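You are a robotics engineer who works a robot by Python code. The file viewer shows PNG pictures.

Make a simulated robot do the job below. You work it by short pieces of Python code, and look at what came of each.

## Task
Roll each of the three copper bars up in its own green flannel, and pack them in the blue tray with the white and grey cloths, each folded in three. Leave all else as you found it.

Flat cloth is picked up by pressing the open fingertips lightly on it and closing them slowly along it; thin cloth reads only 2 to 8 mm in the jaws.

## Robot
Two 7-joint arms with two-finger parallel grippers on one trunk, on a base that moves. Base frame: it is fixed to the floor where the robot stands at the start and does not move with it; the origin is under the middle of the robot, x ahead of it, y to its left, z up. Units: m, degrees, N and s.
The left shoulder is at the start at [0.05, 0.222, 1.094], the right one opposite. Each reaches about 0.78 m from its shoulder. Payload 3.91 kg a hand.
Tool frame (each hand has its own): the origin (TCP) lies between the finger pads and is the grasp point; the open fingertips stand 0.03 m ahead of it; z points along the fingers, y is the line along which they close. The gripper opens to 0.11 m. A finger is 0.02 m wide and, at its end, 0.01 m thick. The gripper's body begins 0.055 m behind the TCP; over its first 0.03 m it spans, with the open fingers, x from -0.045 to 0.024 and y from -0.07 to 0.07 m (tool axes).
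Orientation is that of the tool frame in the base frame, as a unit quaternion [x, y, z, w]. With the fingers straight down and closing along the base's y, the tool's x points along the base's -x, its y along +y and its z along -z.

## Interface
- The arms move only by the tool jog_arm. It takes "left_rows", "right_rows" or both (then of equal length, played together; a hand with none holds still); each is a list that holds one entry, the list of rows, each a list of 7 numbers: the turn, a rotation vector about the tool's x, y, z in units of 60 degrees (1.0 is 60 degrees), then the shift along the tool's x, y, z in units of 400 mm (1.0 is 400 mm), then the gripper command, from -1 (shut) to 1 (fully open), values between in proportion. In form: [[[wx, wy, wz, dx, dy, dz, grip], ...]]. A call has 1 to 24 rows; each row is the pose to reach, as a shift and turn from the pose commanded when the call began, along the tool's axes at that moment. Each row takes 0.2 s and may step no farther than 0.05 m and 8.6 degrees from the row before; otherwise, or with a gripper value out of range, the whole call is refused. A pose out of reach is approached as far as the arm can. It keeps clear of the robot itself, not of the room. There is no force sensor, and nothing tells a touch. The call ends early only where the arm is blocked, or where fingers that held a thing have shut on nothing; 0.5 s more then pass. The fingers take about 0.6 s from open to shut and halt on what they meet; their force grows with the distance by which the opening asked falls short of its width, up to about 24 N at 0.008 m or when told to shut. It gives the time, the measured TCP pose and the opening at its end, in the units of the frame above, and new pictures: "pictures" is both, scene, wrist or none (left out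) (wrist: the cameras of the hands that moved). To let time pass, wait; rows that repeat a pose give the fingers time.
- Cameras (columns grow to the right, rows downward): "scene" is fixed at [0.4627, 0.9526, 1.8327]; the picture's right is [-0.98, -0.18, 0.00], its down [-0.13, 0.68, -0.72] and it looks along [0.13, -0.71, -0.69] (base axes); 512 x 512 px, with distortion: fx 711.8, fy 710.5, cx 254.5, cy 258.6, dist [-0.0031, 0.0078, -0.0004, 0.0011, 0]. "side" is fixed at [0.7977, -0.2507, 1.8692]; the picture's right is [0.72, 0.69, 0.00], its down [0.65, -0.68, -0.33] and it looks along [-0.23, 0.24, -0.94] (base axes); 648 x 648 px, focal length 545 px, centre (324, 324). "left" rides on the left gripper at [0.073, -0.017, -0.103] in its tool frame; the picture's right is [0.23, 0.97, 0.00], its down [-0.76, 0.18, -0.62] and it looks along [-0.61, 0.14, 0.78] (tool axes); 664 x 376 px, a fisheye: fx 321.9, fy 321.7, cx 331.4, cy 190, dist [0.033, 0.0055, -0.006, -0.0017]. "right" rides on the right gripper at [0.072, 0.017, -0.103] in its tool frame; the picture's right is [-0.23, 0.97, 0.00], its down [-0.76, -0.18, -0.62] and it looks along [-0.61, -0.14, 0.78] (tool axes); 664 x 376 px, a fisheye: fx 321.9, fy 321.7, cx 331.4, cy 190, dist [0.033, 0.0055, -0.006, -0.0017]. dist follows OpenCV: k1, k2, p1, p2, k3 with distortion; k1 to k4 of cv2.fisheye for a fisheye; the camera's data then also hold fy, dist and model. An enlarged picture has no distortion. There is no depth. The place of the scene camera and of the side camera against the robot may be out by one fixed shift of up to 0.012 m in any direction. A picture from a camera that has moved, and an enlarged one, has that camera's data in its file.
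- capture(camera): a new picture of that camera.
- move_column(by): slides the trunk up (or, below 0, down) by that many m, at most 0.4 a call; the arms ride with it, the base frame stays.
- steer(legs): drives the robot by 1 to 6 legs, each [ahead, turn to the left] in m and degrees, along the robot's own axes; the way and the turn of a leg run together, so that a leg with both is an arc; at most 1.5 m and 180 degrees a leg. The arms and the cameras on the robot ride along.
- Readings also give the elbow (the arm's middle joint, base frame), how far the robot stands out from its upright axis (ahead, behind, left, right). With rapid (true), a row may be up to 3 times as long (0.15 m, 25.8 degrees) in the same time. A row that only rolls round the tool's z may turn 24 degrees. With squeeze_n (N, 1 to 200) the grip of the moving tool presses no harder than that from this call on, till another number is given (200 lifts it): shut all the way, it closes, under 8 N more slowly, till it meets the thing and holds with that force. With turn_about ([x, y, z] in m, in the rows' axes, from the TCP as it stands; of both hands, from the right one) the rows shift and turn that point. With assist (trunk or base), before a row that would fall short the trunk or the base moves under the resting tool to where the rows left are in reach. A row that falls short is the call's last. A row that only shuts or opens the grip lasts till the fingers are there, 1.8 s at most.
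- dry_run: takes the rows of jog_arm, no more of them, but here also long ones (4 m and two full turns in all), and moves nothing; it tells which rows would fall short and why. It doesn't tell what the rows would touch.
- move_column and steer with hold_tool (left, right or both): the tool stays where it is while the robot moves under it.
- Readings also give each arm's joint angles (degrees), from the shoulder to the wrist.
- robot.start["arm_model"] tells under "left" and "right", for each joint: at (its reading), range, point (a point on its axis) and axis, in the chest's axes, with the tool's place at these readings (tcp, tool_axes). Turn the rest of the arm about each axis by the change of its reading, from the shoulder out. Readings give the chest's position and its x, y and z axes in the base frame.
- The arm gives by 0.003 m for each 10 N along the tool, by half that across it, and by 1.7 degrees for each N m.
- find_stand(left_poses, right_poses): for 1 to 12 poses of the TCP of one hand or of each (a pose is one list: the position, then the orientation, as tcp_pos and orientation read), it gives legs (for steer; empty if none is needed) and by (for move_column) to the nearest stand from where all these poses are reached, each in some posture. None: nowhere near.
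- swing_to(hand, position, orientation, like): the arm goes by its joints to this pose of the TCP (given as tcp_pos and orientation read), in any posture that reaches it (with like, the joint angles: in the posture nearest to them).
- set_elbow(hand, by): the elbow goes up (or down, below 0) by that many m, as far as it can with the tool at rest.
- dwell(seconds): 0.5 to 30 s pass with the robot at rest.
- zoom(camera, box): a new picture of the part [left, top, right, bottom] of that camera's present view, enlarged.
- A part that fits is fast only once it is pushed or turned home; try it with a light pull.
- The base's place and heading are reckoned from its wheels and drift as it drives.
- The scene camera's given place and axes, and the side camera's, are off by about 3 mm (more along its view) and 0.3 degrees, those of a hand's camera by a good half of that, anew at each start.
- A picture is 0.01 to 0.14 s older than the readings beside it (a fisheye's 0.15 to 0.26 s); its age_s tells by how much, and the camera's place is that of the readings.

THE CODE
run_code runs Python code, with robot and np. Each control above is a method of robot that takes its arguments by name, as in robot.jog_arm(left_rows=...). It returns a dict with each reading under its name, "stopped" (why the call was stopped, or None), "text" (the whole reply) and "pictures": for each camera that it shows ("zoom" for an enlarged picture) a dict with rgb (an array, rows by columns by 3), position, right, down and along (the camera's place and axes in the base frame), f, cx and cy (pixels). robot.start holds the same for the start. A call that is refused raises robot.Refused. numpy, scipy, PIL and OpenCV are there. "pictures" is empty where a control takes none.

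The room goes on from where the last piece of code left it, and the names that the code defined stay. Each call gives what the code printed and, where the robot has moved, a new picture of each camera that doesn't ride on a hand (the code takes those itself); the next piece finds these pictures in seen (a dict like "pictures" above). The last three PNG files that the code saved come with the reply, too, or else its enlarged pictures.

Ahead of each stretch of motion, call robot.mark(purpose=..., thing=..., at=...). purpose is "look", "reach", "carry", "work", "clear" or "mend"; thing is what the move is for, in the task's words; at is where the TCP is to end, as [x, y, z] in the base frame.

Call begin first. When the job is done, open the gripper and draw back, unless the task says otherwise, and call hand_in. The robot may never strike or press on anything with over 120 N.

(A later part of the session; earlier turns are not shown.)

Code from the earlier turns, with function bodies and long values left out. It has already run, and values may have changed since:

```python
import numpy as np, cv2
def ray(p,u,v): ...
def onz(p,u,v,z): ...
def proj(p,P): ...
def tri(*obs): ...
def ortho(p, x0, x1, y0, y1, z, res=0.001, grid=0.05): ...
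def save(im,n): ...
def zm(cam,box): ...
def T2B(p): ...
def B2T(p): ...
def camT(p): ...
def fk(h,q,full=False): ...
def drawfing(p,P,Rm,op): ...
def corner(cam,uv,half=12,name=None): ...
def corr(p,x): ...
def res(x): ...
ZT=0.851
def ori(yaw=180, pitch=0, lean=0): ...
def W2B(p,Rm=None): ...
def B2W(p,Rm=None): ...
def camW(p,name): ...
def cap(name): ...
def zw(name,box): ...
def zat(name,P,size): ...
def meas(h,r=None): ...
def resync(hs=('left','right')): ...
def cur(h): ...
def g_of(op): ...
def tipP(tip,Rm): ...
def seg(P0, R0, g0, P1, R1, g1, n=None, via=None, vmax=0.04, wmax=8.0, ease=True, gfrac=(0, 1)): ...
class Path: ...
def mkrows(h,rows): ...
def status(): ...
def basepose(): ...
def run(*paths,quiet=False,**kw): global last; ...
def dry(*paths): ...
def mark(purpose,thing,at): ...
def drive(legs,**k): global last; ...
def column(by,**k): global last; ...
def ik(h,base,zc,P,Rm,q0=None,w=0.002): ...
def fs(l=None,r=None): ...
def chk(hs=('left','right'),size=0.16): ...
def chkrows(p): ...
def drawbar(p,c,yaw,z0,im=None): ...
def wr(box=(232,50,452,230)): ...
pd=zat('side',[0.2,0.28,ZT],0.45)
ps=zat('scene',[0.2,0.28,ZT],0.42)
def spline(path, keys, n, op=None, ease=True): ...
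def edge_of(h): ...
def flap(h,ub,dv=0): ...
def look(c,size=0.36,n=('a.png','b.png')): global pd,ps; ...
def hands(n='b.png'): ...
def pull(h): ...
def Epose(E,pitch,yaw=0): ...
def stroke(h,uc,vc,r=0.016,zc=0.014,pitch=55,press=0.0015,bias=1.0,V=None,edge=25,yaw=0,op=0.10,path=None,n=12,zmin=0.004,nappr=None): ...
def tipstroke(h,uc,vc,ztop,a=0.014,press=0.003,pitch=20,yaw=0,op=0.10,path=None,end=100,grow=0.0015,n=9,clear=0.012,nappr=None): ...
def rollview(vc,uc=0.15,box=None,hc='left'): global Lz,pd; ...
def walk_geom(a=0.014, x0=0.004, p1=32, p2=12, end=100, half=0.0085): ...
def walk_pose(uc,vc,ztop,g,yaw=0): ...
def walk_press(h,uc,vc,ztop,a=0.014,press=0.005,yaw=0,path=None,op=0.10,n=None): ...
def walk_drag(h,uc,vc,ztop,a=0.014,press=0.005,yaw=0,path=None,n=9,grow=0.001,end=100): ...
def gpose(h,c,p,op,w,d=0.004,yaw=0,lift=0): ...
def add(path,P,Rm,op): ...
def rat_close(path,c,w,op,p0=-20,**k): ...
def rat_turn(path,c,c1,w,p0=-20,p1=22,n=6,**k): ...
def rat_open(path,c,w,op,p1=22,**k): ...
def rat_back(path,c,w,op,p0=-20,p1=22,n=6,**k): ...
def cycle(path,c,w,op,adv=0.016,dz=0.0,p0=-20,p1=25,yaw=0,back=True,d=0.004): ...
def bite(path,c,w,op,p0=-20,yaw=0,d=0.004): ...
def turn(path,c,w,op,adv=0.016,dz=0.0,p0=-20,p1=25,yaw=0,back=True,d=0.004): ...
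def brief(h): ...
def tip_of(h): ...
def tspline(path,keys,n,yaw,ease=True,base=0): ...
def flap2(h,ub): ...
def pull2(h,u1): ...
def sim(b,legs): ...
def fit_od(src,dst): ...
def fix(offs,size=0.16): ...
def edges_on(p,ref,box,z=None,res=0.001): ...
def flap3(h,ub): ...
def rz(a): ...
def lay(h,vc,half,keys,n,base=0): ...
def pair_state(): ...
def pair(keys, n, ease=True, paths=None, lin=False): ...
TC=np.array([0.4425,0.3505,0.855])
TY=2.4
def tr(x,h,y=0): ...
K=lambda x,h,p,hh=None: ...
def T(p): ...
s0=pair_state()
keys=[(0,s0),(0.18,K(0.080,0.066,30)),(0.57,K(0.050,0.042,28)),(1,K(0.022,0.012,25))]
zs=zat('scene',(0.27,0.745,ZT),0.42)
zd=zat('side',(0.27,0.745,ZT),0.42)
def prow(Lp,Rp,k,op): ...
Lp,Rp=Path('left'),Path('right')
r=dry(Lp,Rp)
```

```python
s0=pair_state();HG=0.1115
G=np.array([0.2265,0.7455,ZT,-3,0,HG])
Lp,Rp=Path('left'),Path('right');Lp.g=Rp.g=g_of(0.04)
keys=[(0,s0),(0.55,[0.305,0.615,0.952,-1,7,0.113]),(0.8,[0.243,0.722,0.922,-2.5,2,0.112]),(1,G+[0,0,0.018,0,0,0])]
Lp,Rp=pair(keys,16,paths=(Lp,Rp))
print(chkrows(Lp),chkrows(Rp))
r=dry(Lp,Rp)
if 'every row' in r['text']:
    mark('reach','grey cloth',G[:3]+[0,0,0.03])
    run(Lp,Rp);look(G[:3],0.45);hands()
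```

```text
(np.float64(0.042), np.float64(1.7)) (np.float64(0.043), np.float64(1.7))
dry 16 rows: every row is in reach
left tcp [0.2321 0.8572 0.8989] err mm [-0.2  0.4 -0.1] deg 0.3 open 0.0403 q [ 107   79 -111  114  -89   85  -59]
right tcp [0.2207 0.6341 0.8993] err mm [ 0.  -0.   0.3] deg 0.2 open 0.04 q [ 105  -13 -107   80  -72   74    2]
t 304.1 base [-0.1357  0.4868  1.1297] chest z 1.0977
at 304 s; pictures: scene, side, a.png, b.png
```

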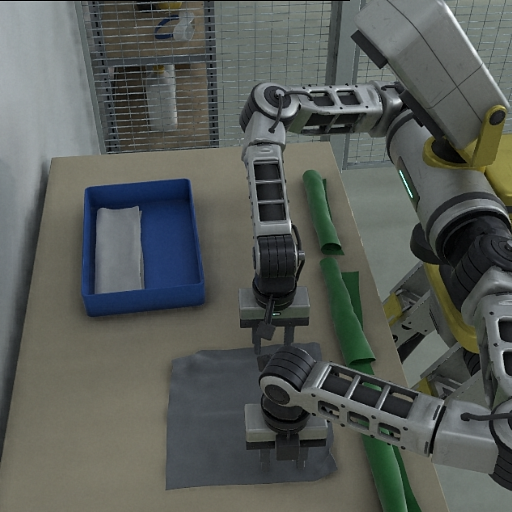

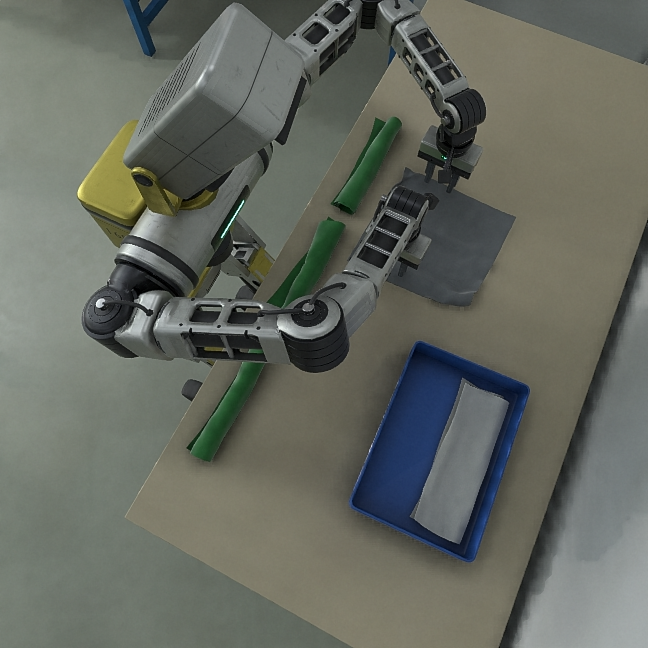

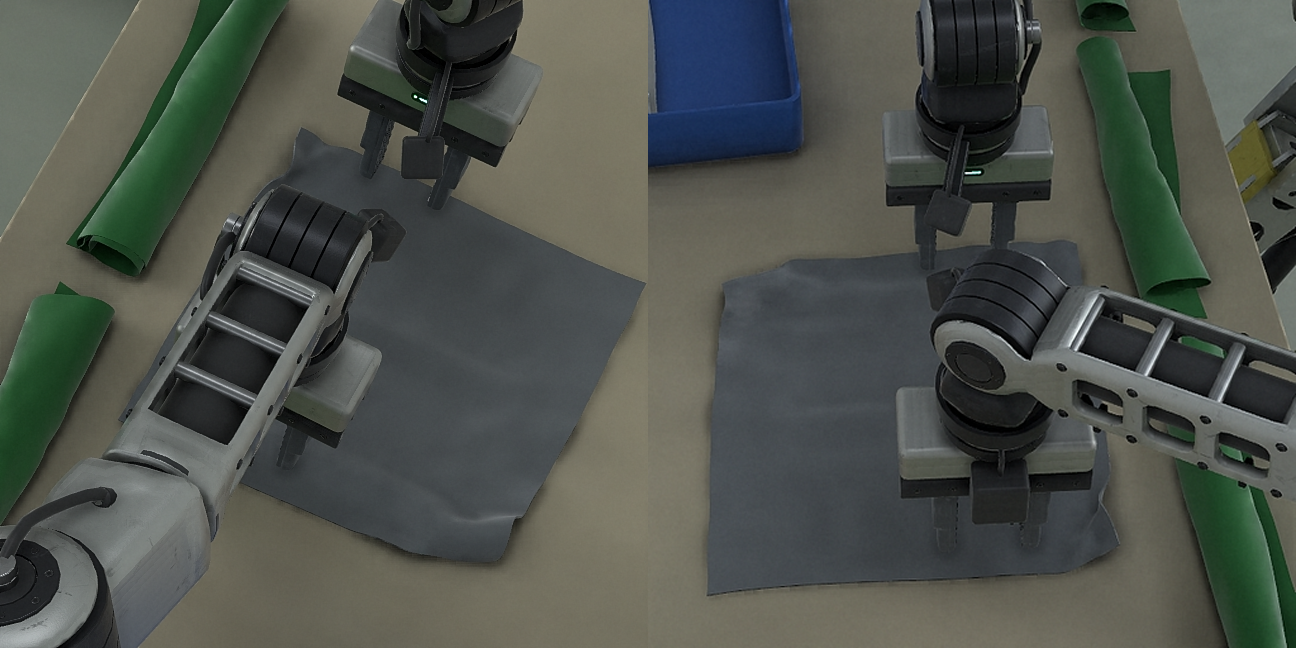

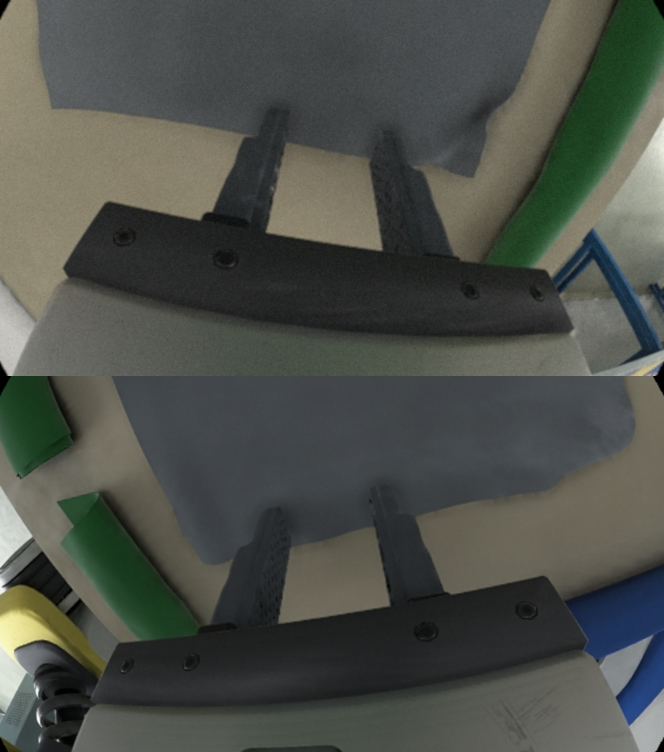

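```python
pl,pr_=cap('left'),cap('right')
for px in [(51,107),(200,130),(320,151),(474,177),(530,55),(548,5),(40,10)]: print('L',px,onz(pl,*px,ZT+0.001).round(4))
for px in [(205,563-376),(330,540-376),(470,505-376),(165,490-376),(115,380-376),(632,390-376)]: print('R',px,onz(pr_,*px,ZT+0.001).round(4))
zs=zat('scene',TC,0.40);zd=zat('side',TC,0.42)
save(np.hstack([ortho(zs,0.30,0.58,0.16,0.54,0.858,res=0.0006),ortho(zd,0.30,0.58,0.16,0.54,0.858,res=0.0006)]),'a.png')
z=zat('scene',tr(0.05,0.005,-0.12),0.14);z2=zat('side',tr(0.05,0.005,0.13),0.17);z3=zat('side',tr(0.05,0.005,-0.13),0.17)
save(np.hstack([cv2.resize(z['rgb'],(648,648)),z2['rgb'],z3['rgb']]),'b.png')
```

```text
L (51, 107) [0.4095 0.867  0.852 ]
L (200, 130) [0.3021 0.8726 0.852 ]
L (320, 151) [0.2347 0.8754 0.852 ]
L (474, 177) [0.1398 0.8753 0.852 ]
L (530, 55) [0.1395 0.796  0.852 ]
L (548, 5) [0.1399 0.768  0.852 ]
L (40, 10) [0.4046 0.805  0.852 ]
R (205, 187) [0.1332 0.6158 0.852 ]
R (330, 164) [0.2123 0.6102 0.852 ]
R (470, 129) [0.2928 0.6124 0.852 ]
R (165, 114) [0.1351 0.6681 0.852 ]
R (115, 4) [0.1381 0.7333 0.852 ]
R (632, 14) [0.4047 0.6673 0.852 ]
at 304 s; pictures: a.png, b.png
```

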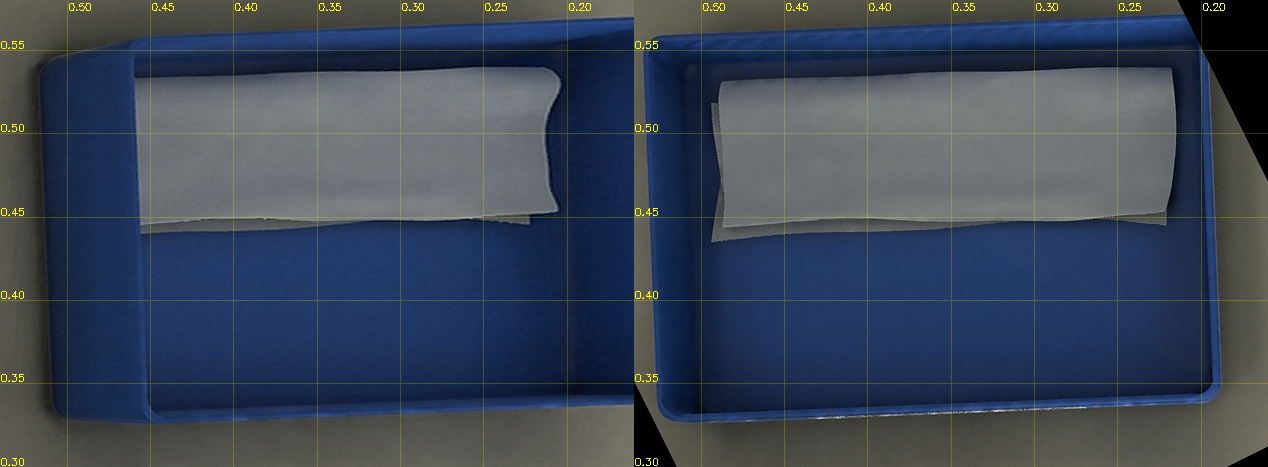

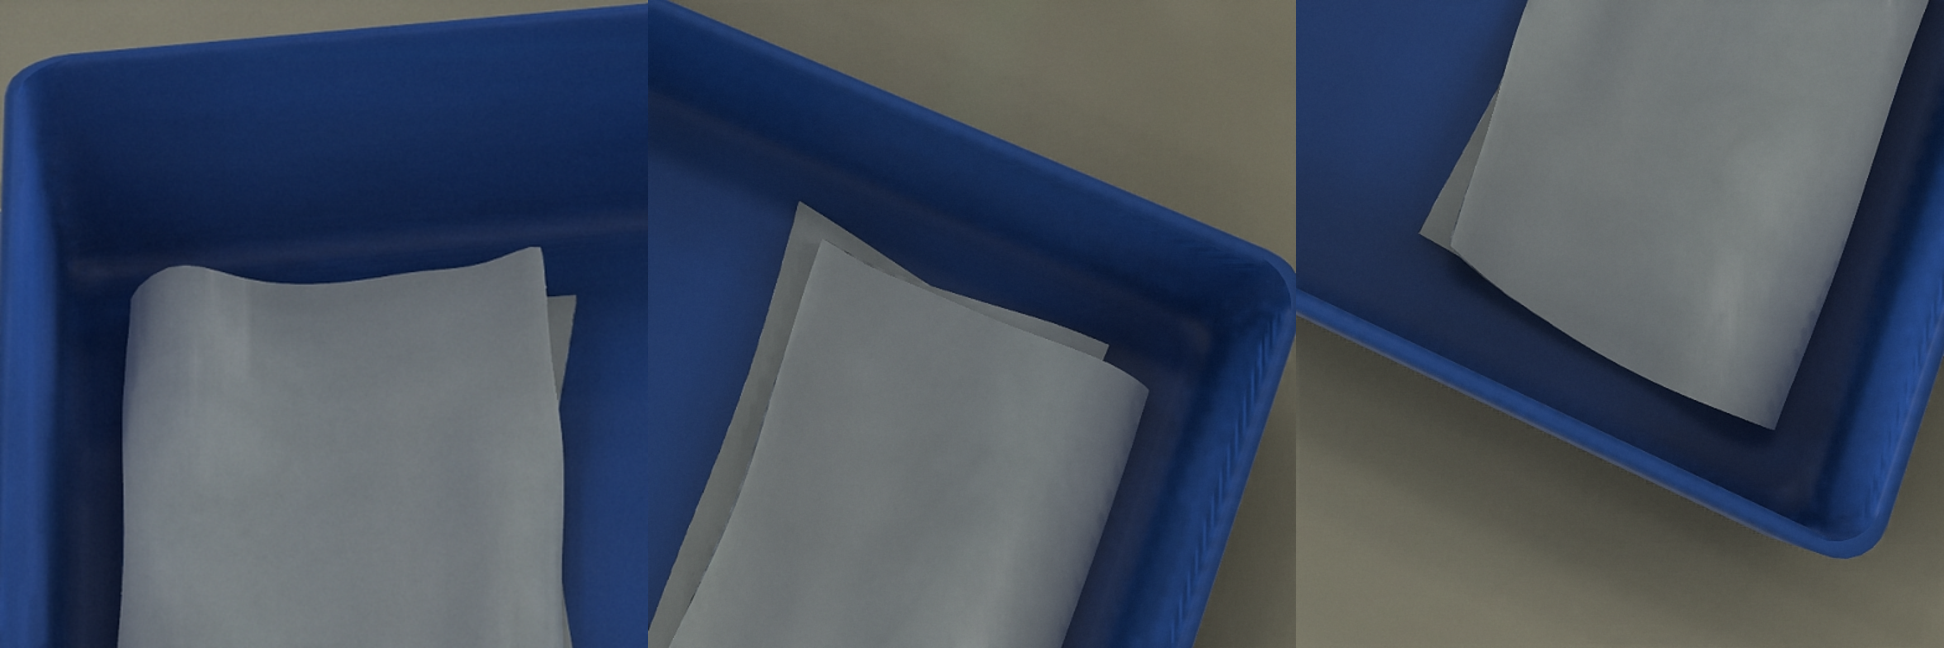

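```python
HG=0.1125
G=np.array([0.226,0.7435,ZT,-1.8,0,HG])
Lp,Rp=Path('left'),Path('right')
for dz in (0.010,0.003,-0.0003,-0.0012): prow(Lp,Rp,G+[0,0,dz,0,0,0],0.04)
mark('reach','grey cloth',G[:3]+[0,0,0.029])
for i in range(1,9): prow(Lp,Rp,G+[0,0,-0.0012,0,0,0],0.04*(1-i/8))
r=dry(Lp,Rp)
if 'every row' in r['text']:
    run(Lp,Rp);look(G[:3],0.45);save(wr(),'b.png')
```

```text
dry 12 rows: every row is in reach
left tcp [0.2297 0.8556 0.8818] err mm [ 0.2 -0.3  2. ] deg 0.4 open 0.005 q [ 105   79 -112  115  -91   82  -57]
right tcp [0.2229 0.6315 0.8819] err mm [0.5 0.4 2.1] deg 0.3 open 0.0025 q [ 103  -13 -108   80  -74   72    1]
t 312.7 base [-0.1357  0.4868  1.1297] chest z 1.0977
at 313 s; pictures: scene, side, a.png, b.png
```

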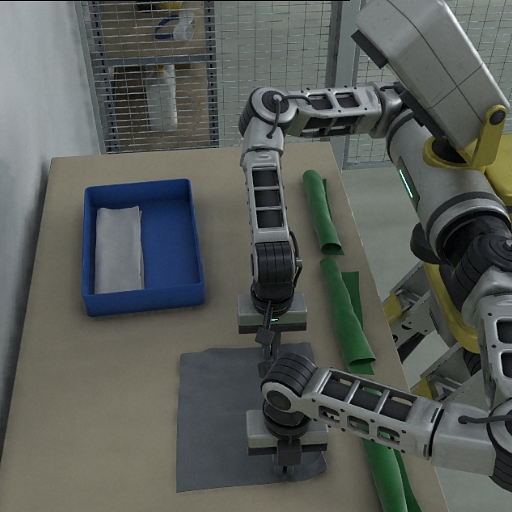

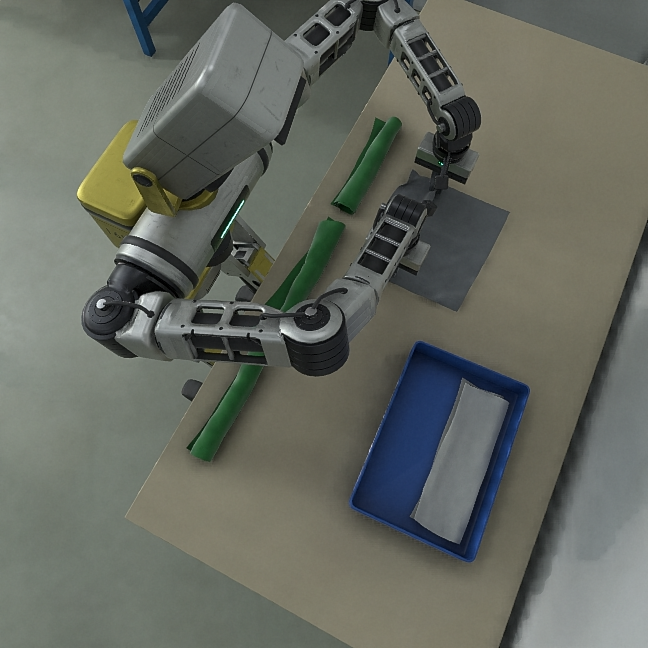

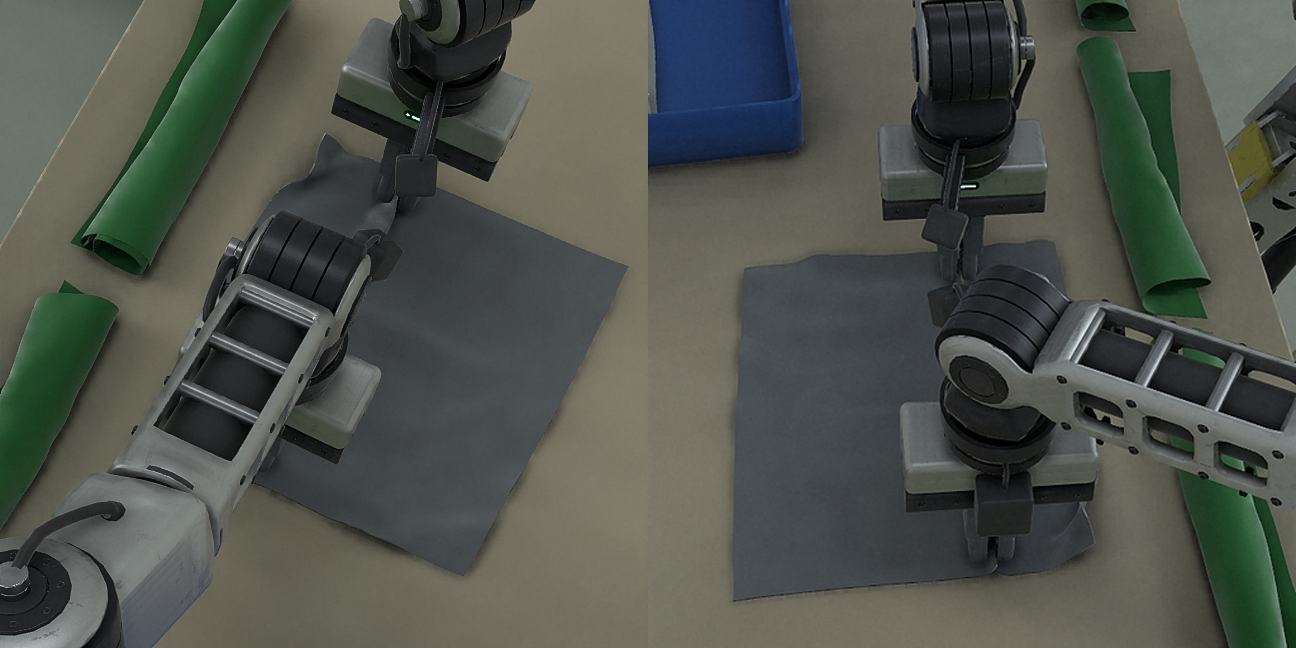

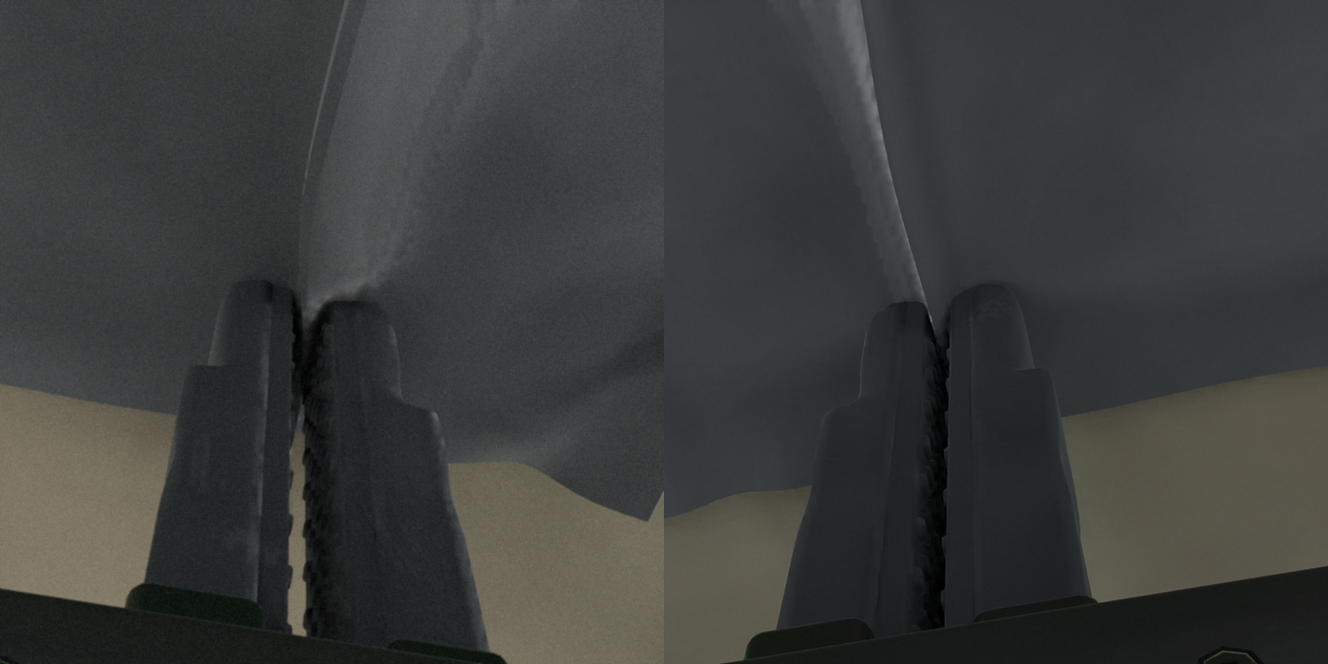

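```python
s0=pair_state();H=HG+0.001
keys=[(0,s0),(0.16,[0.242,0.7435,ZT+0.08,-1.8,9,H]),(0.38,[0.29,0.722,ZT+0.205,-1,24,H]),(0.56,[0.33,0.615,ZT+0.255,0,30,H]),(0.88,[0.378,0.385,ZT+0.255,2.2,30,H]),(1,K(-0.06,0.245,30))]
Lp,Rp=pair(keys,24)
print(chkrows(Lp),chkrows(Rp))
r=dry(Lp,Rp)
if 'every row' in r['text']:
    mark('carry','grey cloth',tr(-0.075,0.271))
    run(Lp,Rp);look(tr(-0.05,0.13),0.55);hands()
```

```text
(np.float64(0.041), np.float64(3.7)) (np.float64(0.042), np.float64(3.7))
dry 24 rows: every row is in reach
left tcp [0.363  0.4605 1.1256] err mm [ 0.2 -0.2 -0.4] deg 0.2 open 0.0025 q [123   6 -95  79 -87  86 -16]
right tcp [0.3726 0.2342 1.1262] err mm [0.3 0.2 0.2] deg 0.2 open 0.0025 q [ 129   54 -104  100  -85   82  -46]
t 317.9 base [-0.1357  0.4868  1.1297] chest z 1.0974
at 318 s; pictures: scene, side, a.png, b.png
```

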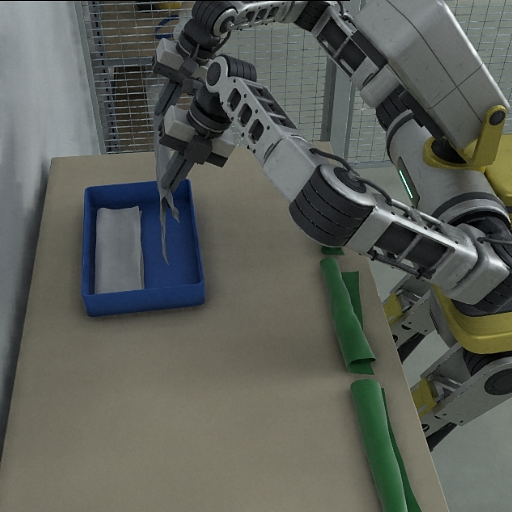

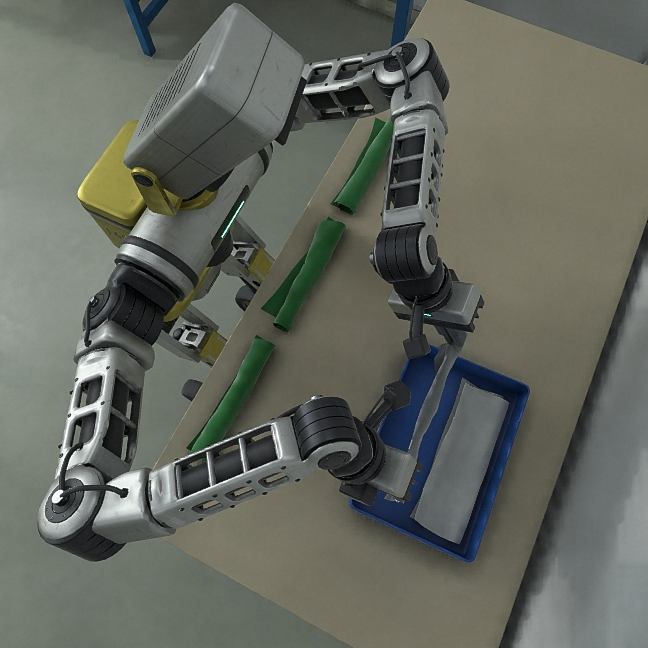

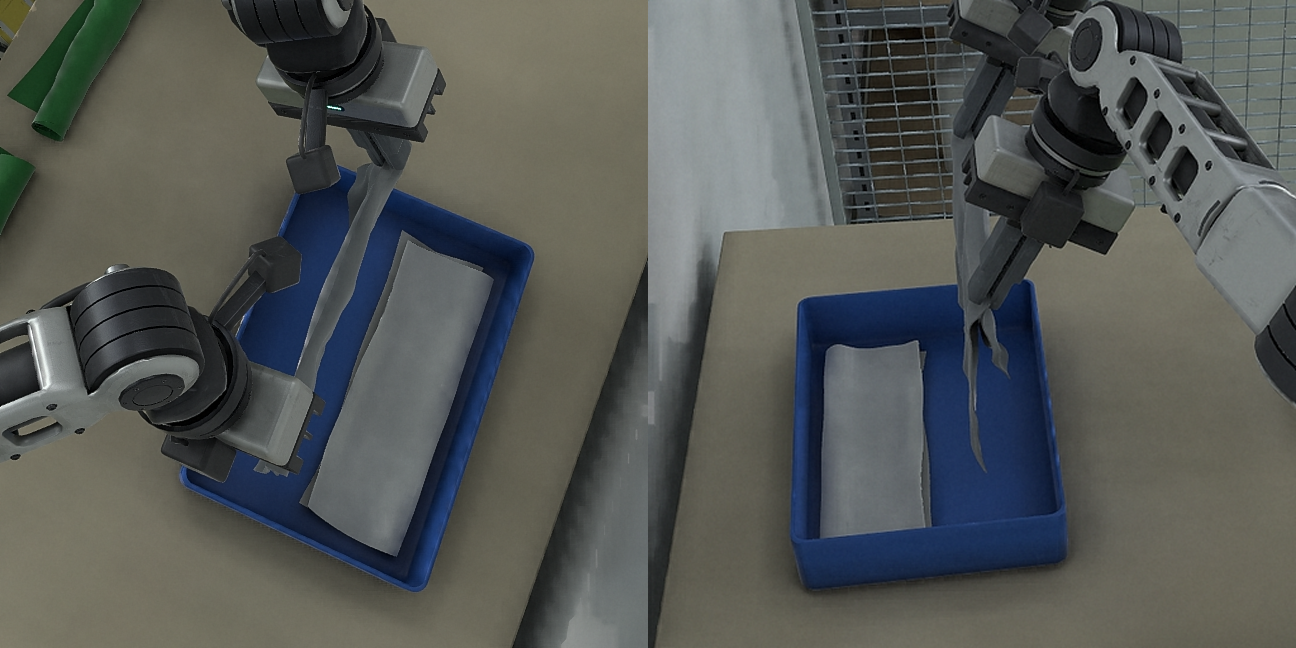

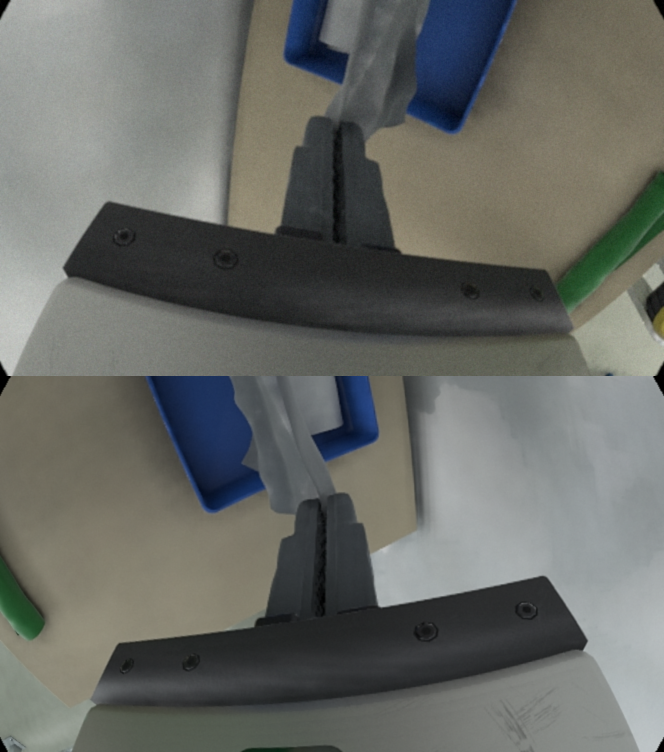

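```python
def ony(p,u,v,y):
    o,d=ray(p,u,v);o=T(o);d=rz(-TY)@d;return o+d*(y-o[1])/d[1]
k=ps['rgb'].shape[0]/648
for nm,px in [('long',(986-648,471)),('short',(1010-648,378)),('ridge',(975-648,318))]:
    print(nm,ony(ps,px[0]*k,px[1]*k,0.132).round(4))
print(T(tip_of('left')).round(4),T(tip_of('right')).round(4))
z=zat('scene',tr(-0.06,0.16,0.12),0.25)
z2=zat('side',tr(-0.06,0.16,0.0),0.34)
save(np.hstack([cv2.resize(z['rgb'],(648,648),interpolation=cv2.INTER_CUBIC),z2['rgb']]),'a.png')
save(wr((212,0,452,200)),'b.png')
```

```text
long [-0.0487  0.132   0.0867]
short [-0.0742  0.132   0.1818]
ridge [-0.0526  0.132   0.2425]
[-0.06    0.1135  0.245 ] [-0.06   -0.1135  0.245 ]
at 318 s; pictures: a.png, b.png
```

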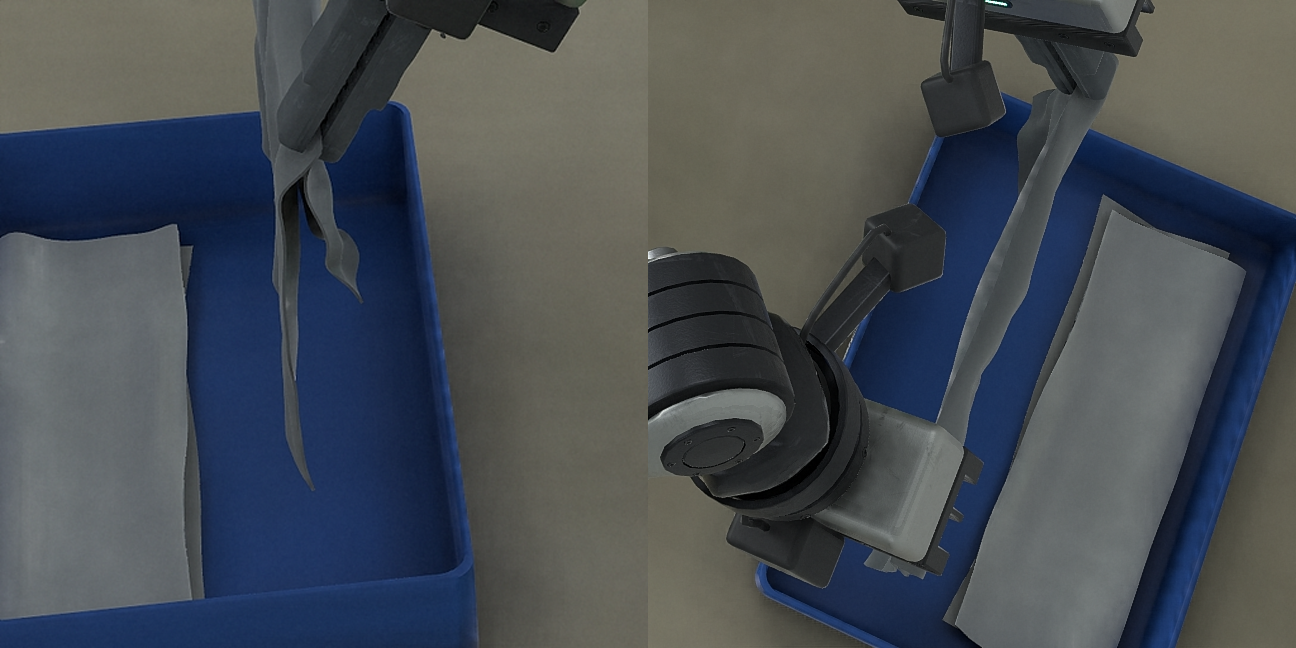

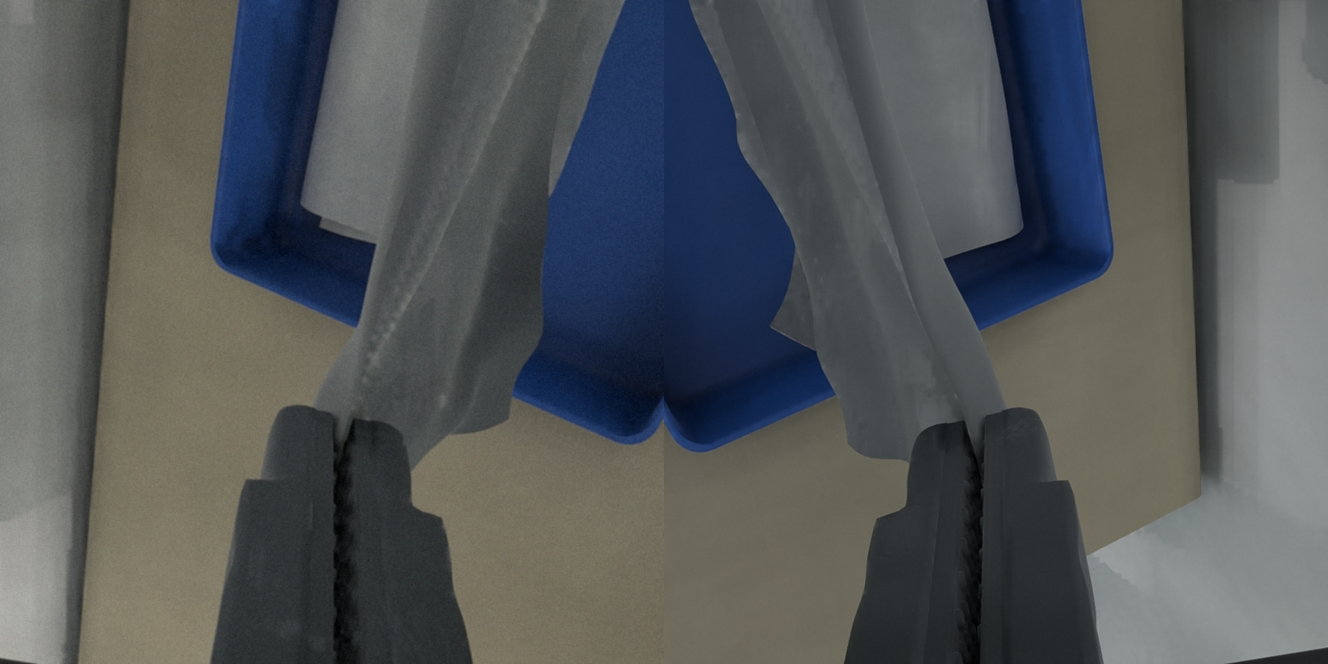

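```python
s0=pair_state()
keys=[(0,s0),(0.30,K(-0.103,0.182,30)),(0.41,K(-0.097,0.158,30)),(0.72,K(-0.043,0.110,30)),(1,K(0.006,0.071,30))]
Lp,Rp=pair(keys,18)
print(chkrows(Lp),chkrows(Rp))
r=dry(Lp,Rp)
if 'every row' in r['text']:
    mark('work','grey cloth',tr(-0.009,0.097))
    run(Lp,Rp);look(tr(-0.03,0.03),0.42);hands()
    z=zat('scene',tr(-0.02,0.04,0.12),0.2);save(cv2.resize(z['rgb'],(900,900),interpolation=cv2.INTER_CUBIC),'c.png')
```

```text
(np.float64(0.018), np.float64(0.0)) (np.float64(0.018), np.float64(0.0))
dry 18 rows: every row is in reach
left tcp [0.4288 0.464  0.9524] err mm [0.1 0.5 0.4] deg 0.3 open 0.0025 q [ 105    3 -108   75 -101   69  -13]
right tcp [0.4387 0.2371 0.9517] err mm [ 0.4  0.3 -0.3] deg 0.2 open 0.0025 q [ 110   50 -114   95 -100   59  -42]
t 322.2 base [-0.1357  0.4868  1.1297] chest z 1.0981
at 322 s; pictures: scene, side, a.png, b.png, c.png
```

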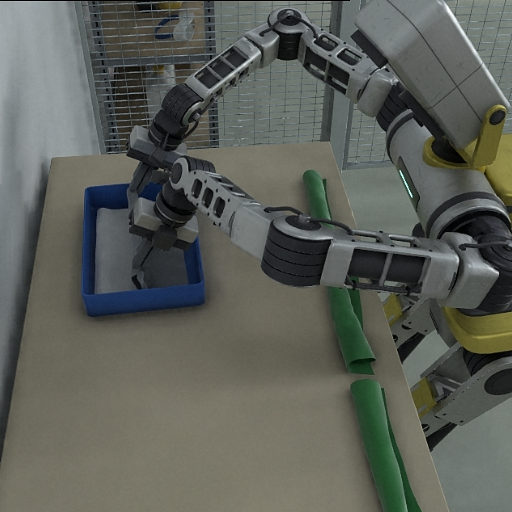

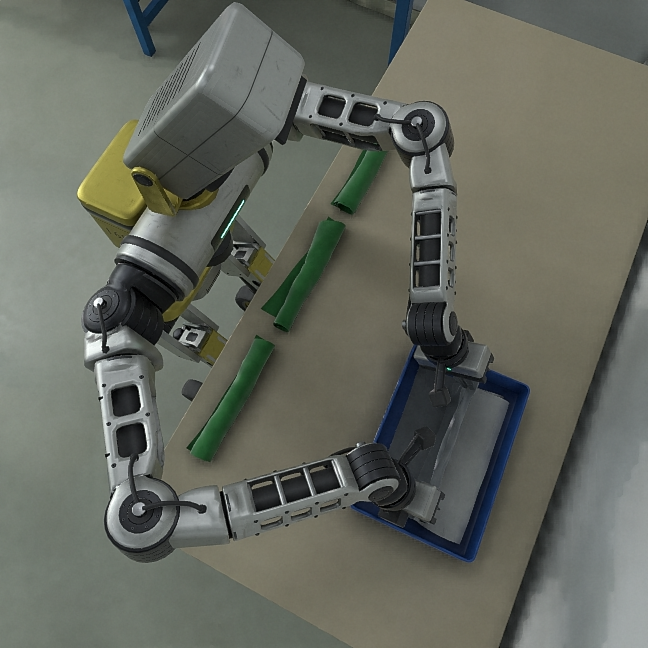

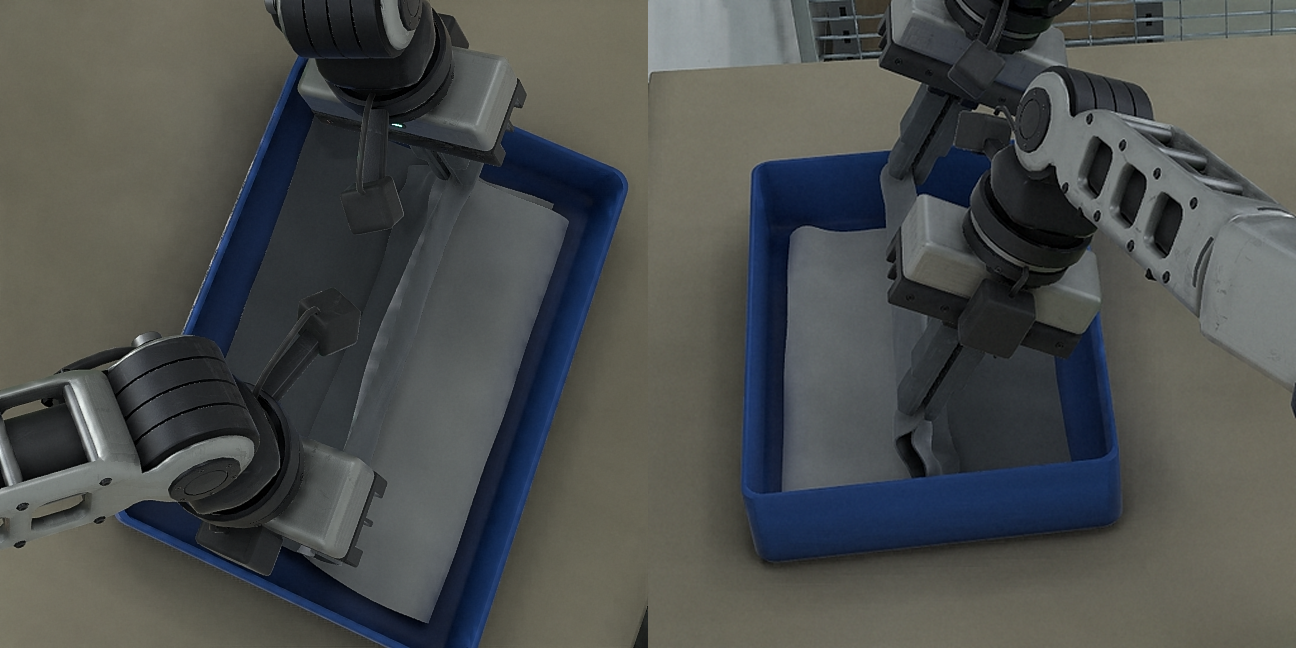

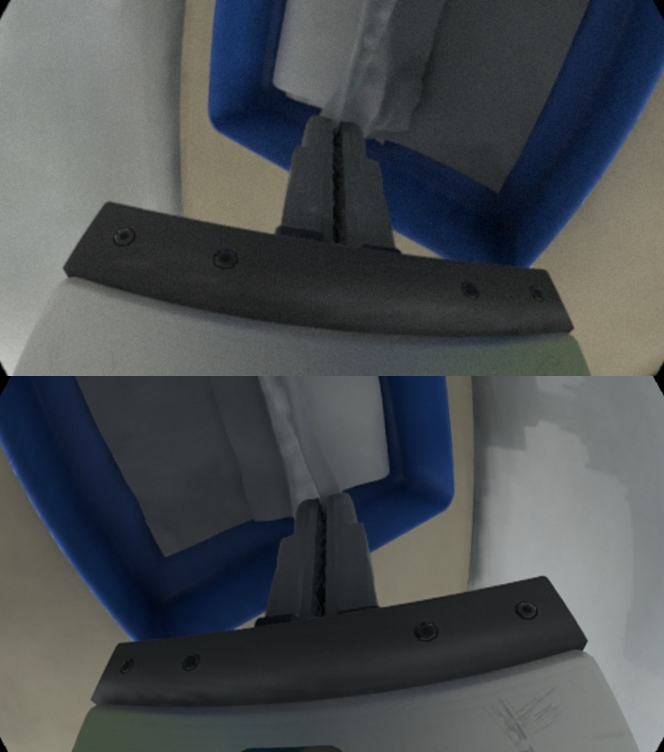

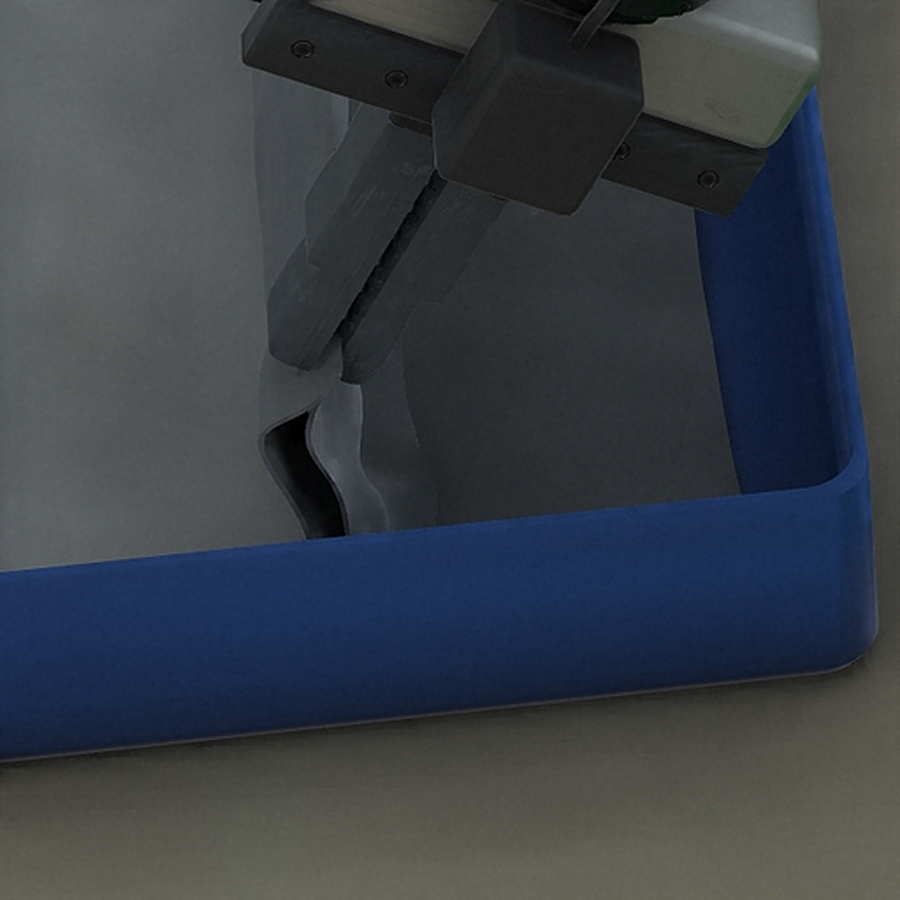

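```python
def enh(im,lo=20,hi=130): return np.clip((im.astype(float)-lo)*255/(hi-lo),0,255).astype(np.uint8)
zl=zm('left',[310,0,520,210]);zr=zm('right',[140,0,350,210]);zd=zat('side',tr(-0.025,0.02,0.02),0.27)
save(enh(np.hstack([zl['rgb'],zr['rgb']])),'a.png');save(enh(cv2.resize(zd['rgb'],(1296,1296),interpolation=cv2.INTER_CUBIC)),'b.png')
print(zl['rgb'].shape,zd['rgb'].shape)
for px in [(313,120),(270,240),(228,352)]: print('hem',T(onz(pd,*px,0.856)).round(4))
```

```text
(664, 664, 3) (648, 648, 3)
hem [-0.0828  0.1295  0.001 ]
hem [-0.0797  0.0421  0.001 ]
hem [-0.0781 -0.036   0.001 ]
at 322 s; pictures: a.png, b.png
```

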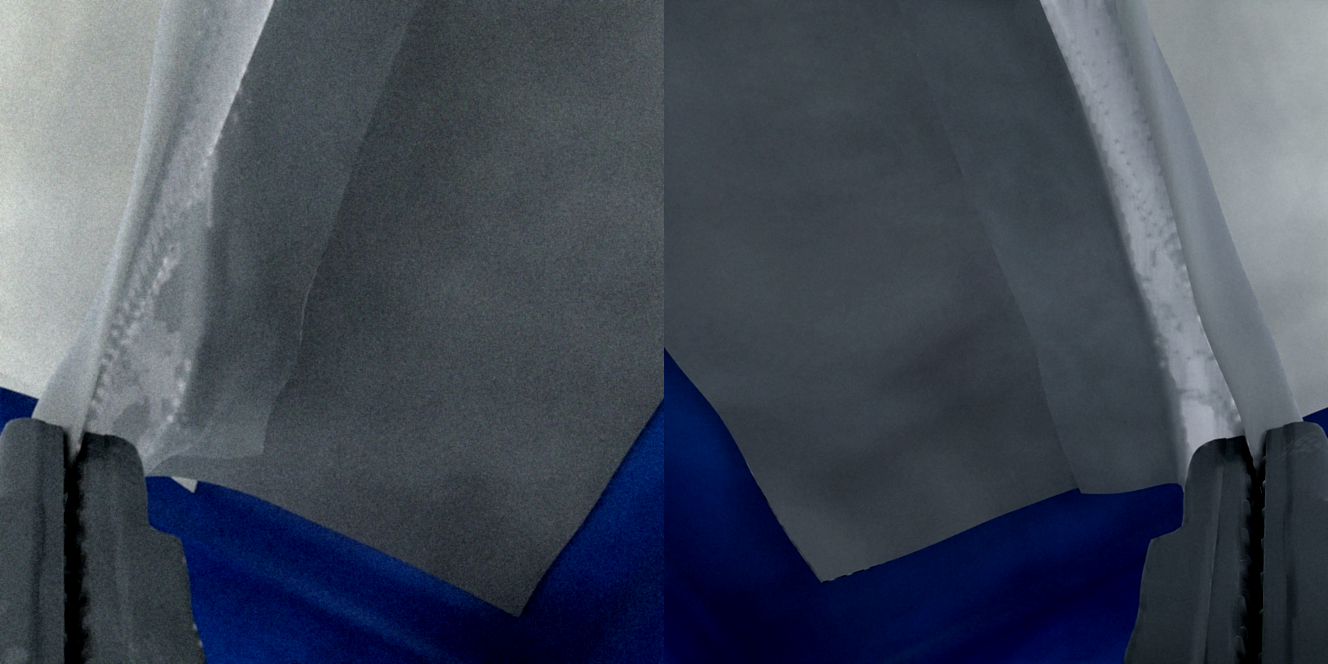

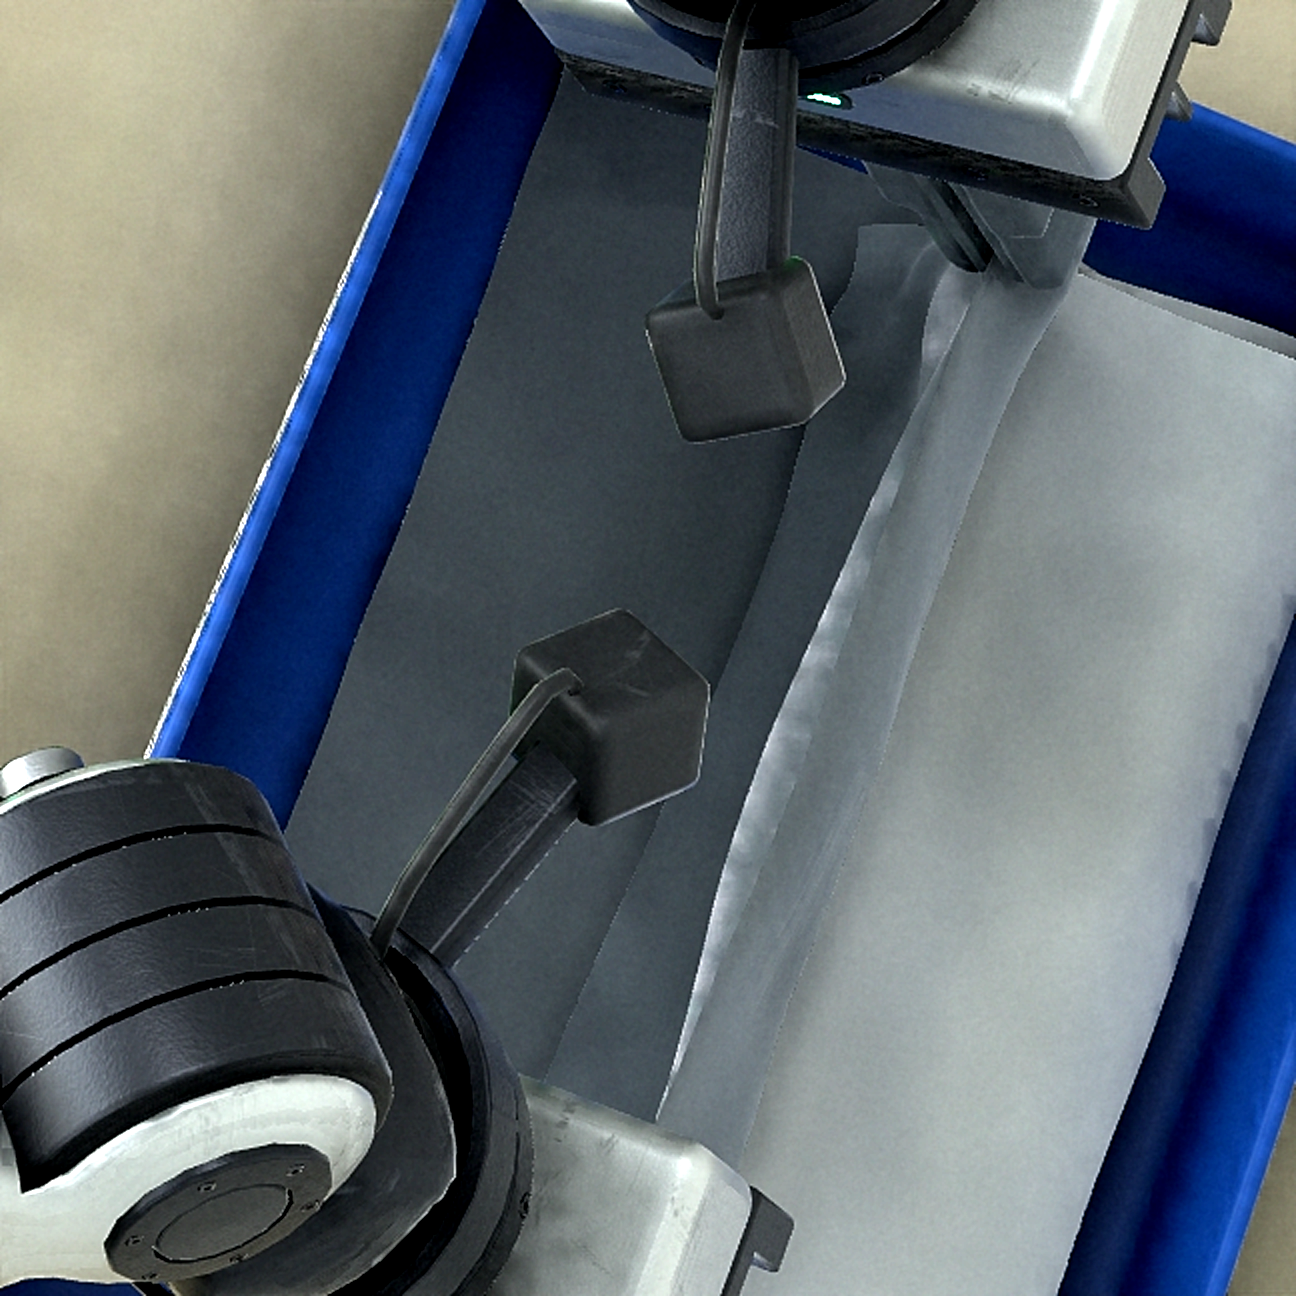

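```python
X,e=tri((zl,262,453),(zd,859/2,227/2));print('short corner L',T(X).round(4),e)
def online(p,uv,p2,a,b):
    # intersect ray of p with the plane through p2's rays a,b
    o,d=ray(p,*uv);o2,d1=ray(p2,*a);_,d2=ray(p2,*b);n=np.cross(d1,d2);return o+d*((o2-o)@n)/(d@n)
for uv in [(405,20),(350,170),(310,285)]:
    print('L hem',[T(onz(zl,*uv,0.855+h)).round(4)[:2] for h in (0.002,0.012,0.022)])
for uv in [(1080-664,490),(1030-664,320),(965-664,170),(915-664,50)]:
    print('R hem',[T(onz(zr,*uv,0.855+h)).round(4)[:2] for h in (0.002,0.012,0.022)])
for uv in [(800,450),(745,610),(655,830),(555,1070)]:
    print('S hem',[T(onz(zd,uv[0]/2,uv[1]/2,0.855+h)).round(4)[:2] for h in (0.002,0.012,0.022)])
print('long hem corners',T(onz(zl,521,615,0.856)).round(4),T(onz(zr,823-664,581,0.856)).round(4))
```

```text
short corner L [ 0.4254  1.1771 -3.2967] [0.04151083999799122, 0.041510839997991454]
L hem [array([ 0.3904, -0.3688]), array([ 0.3885, -0.369 ]), array([ 0.3865, -0.3693])]
L hem [array([ 0.3823, -0.3449]), array([ 0.3807, -0.3463]), array([ 0.3792, -0.3478])]
L hem [array([ 0.3744, -0.3233]), array([ 0.3732, -0.3259]), array([ 0.3721, -0.3285])]
R hem [array([ 0.4284, -0.5292]), array([ 0.4257, -0.5252]), array([ 0.4229, -0.5211])]
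R hem [array([ 0.421 , -0.4872]), array([ 0.4187, -0.4853]), array([ 0.4163, -0.4834])]
R hem [array([ 0.4118, -0.4575]), array([ 0.4099, -0.4572]), array([ 0.408 , -0.4568])]
R hem [array([ 0.406 , -0.4379]), array([ 0.4044, -0.4386]), array([ 0.4029, -0.4392])]
S hem [array([-0.0092,  0.0756]), array([-0.0104,  0.073 ]), array([-0.0117,  0.0704])]
S hem [array([-0.0082,  0.0397]), array([-0.0095,  0.0375]), array([-0.0108,  0.0352])]
S hem [array([-0.0097, -0.0095]), array([-0.0109, -0.0113]), array([-0.0122, -0.0131])]
S hem [array([-0.0115, -0.0618]), array([-0.0127, -0.0631]), array([-0.014 , -0.0643])]
long hem corners [ 0.2875 -0.2966  0.001 ] [ 0.3668 -0.5413  0.001 ]
at 322 s; pictures: none, as the robot has not moved
```

```python
zl=zw('left',[310,0,520,210]);zr=zw('right',[140,0,350,210])
X,e=tri((zl,262,453),(zd,859/2,227/2));print('short corner L',T(X).round(4),e)
for uv in [(405,20),(350,170),(310,285)]:
    print('L hem',[T(onz(zl,*uv,0.855+h)).round(4)[:2] for h in (0.002,0.012,0.022)])
for uv in [(1080-664,490),(1030-664,320),(965-664,170),(915-664,50)]:
    print('R hem',[T(onz(zr,*uv,0.855+h)).round(4)[:2] for h in (0.002,0.012,0.022)])
print('long hem corners',T(onz(zl,521,615,0.856)).round(4),T(onz(zr,823-664,581,0.856)).round(4))
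```

```text
short corner L [-0.0115  0.1337 -0.0238] [0.000802048998908164, 0.0008020489989080803]
L hem [array([-0.0091,  0.0347]), array([-0.011,  0.035]), array([-0.013 ,  0.0354])]
L hem [array([-0.0101,  0.06  ]), array([-0.012,  0.059]), array([-0.0139,  0.058 ])]
L hem [array([-0.0115,  0.0829]), array([-0.0133,  0.0808]), array([-0.0151,  0.0786])]
R hem [array([-0.0185, -0.1299]), array([-0.0199, -0.1252]), array([-0.0214, -0.1205])]
R hem [array([-0.0135, -0.0875]), array([-0.0152, -0.085 ]), array([-0.0169, -0.0825])]
R hem [array([-0.0139, -0.0564]), array([-0.0156, -0.0556]), array([-0.0173, -0.0547])]
R hem [array([-0.0139, -0.036 ]), array([-0.0156, -0.0362]), array([-0.0173, -0.0364])]
long hem corners [-0.0871  0.1333  0.001 ] [-0.0809 -0.1239  0.001 ]
at 322 s; pictures: 498_zoom.png, 499_zoom.png
```

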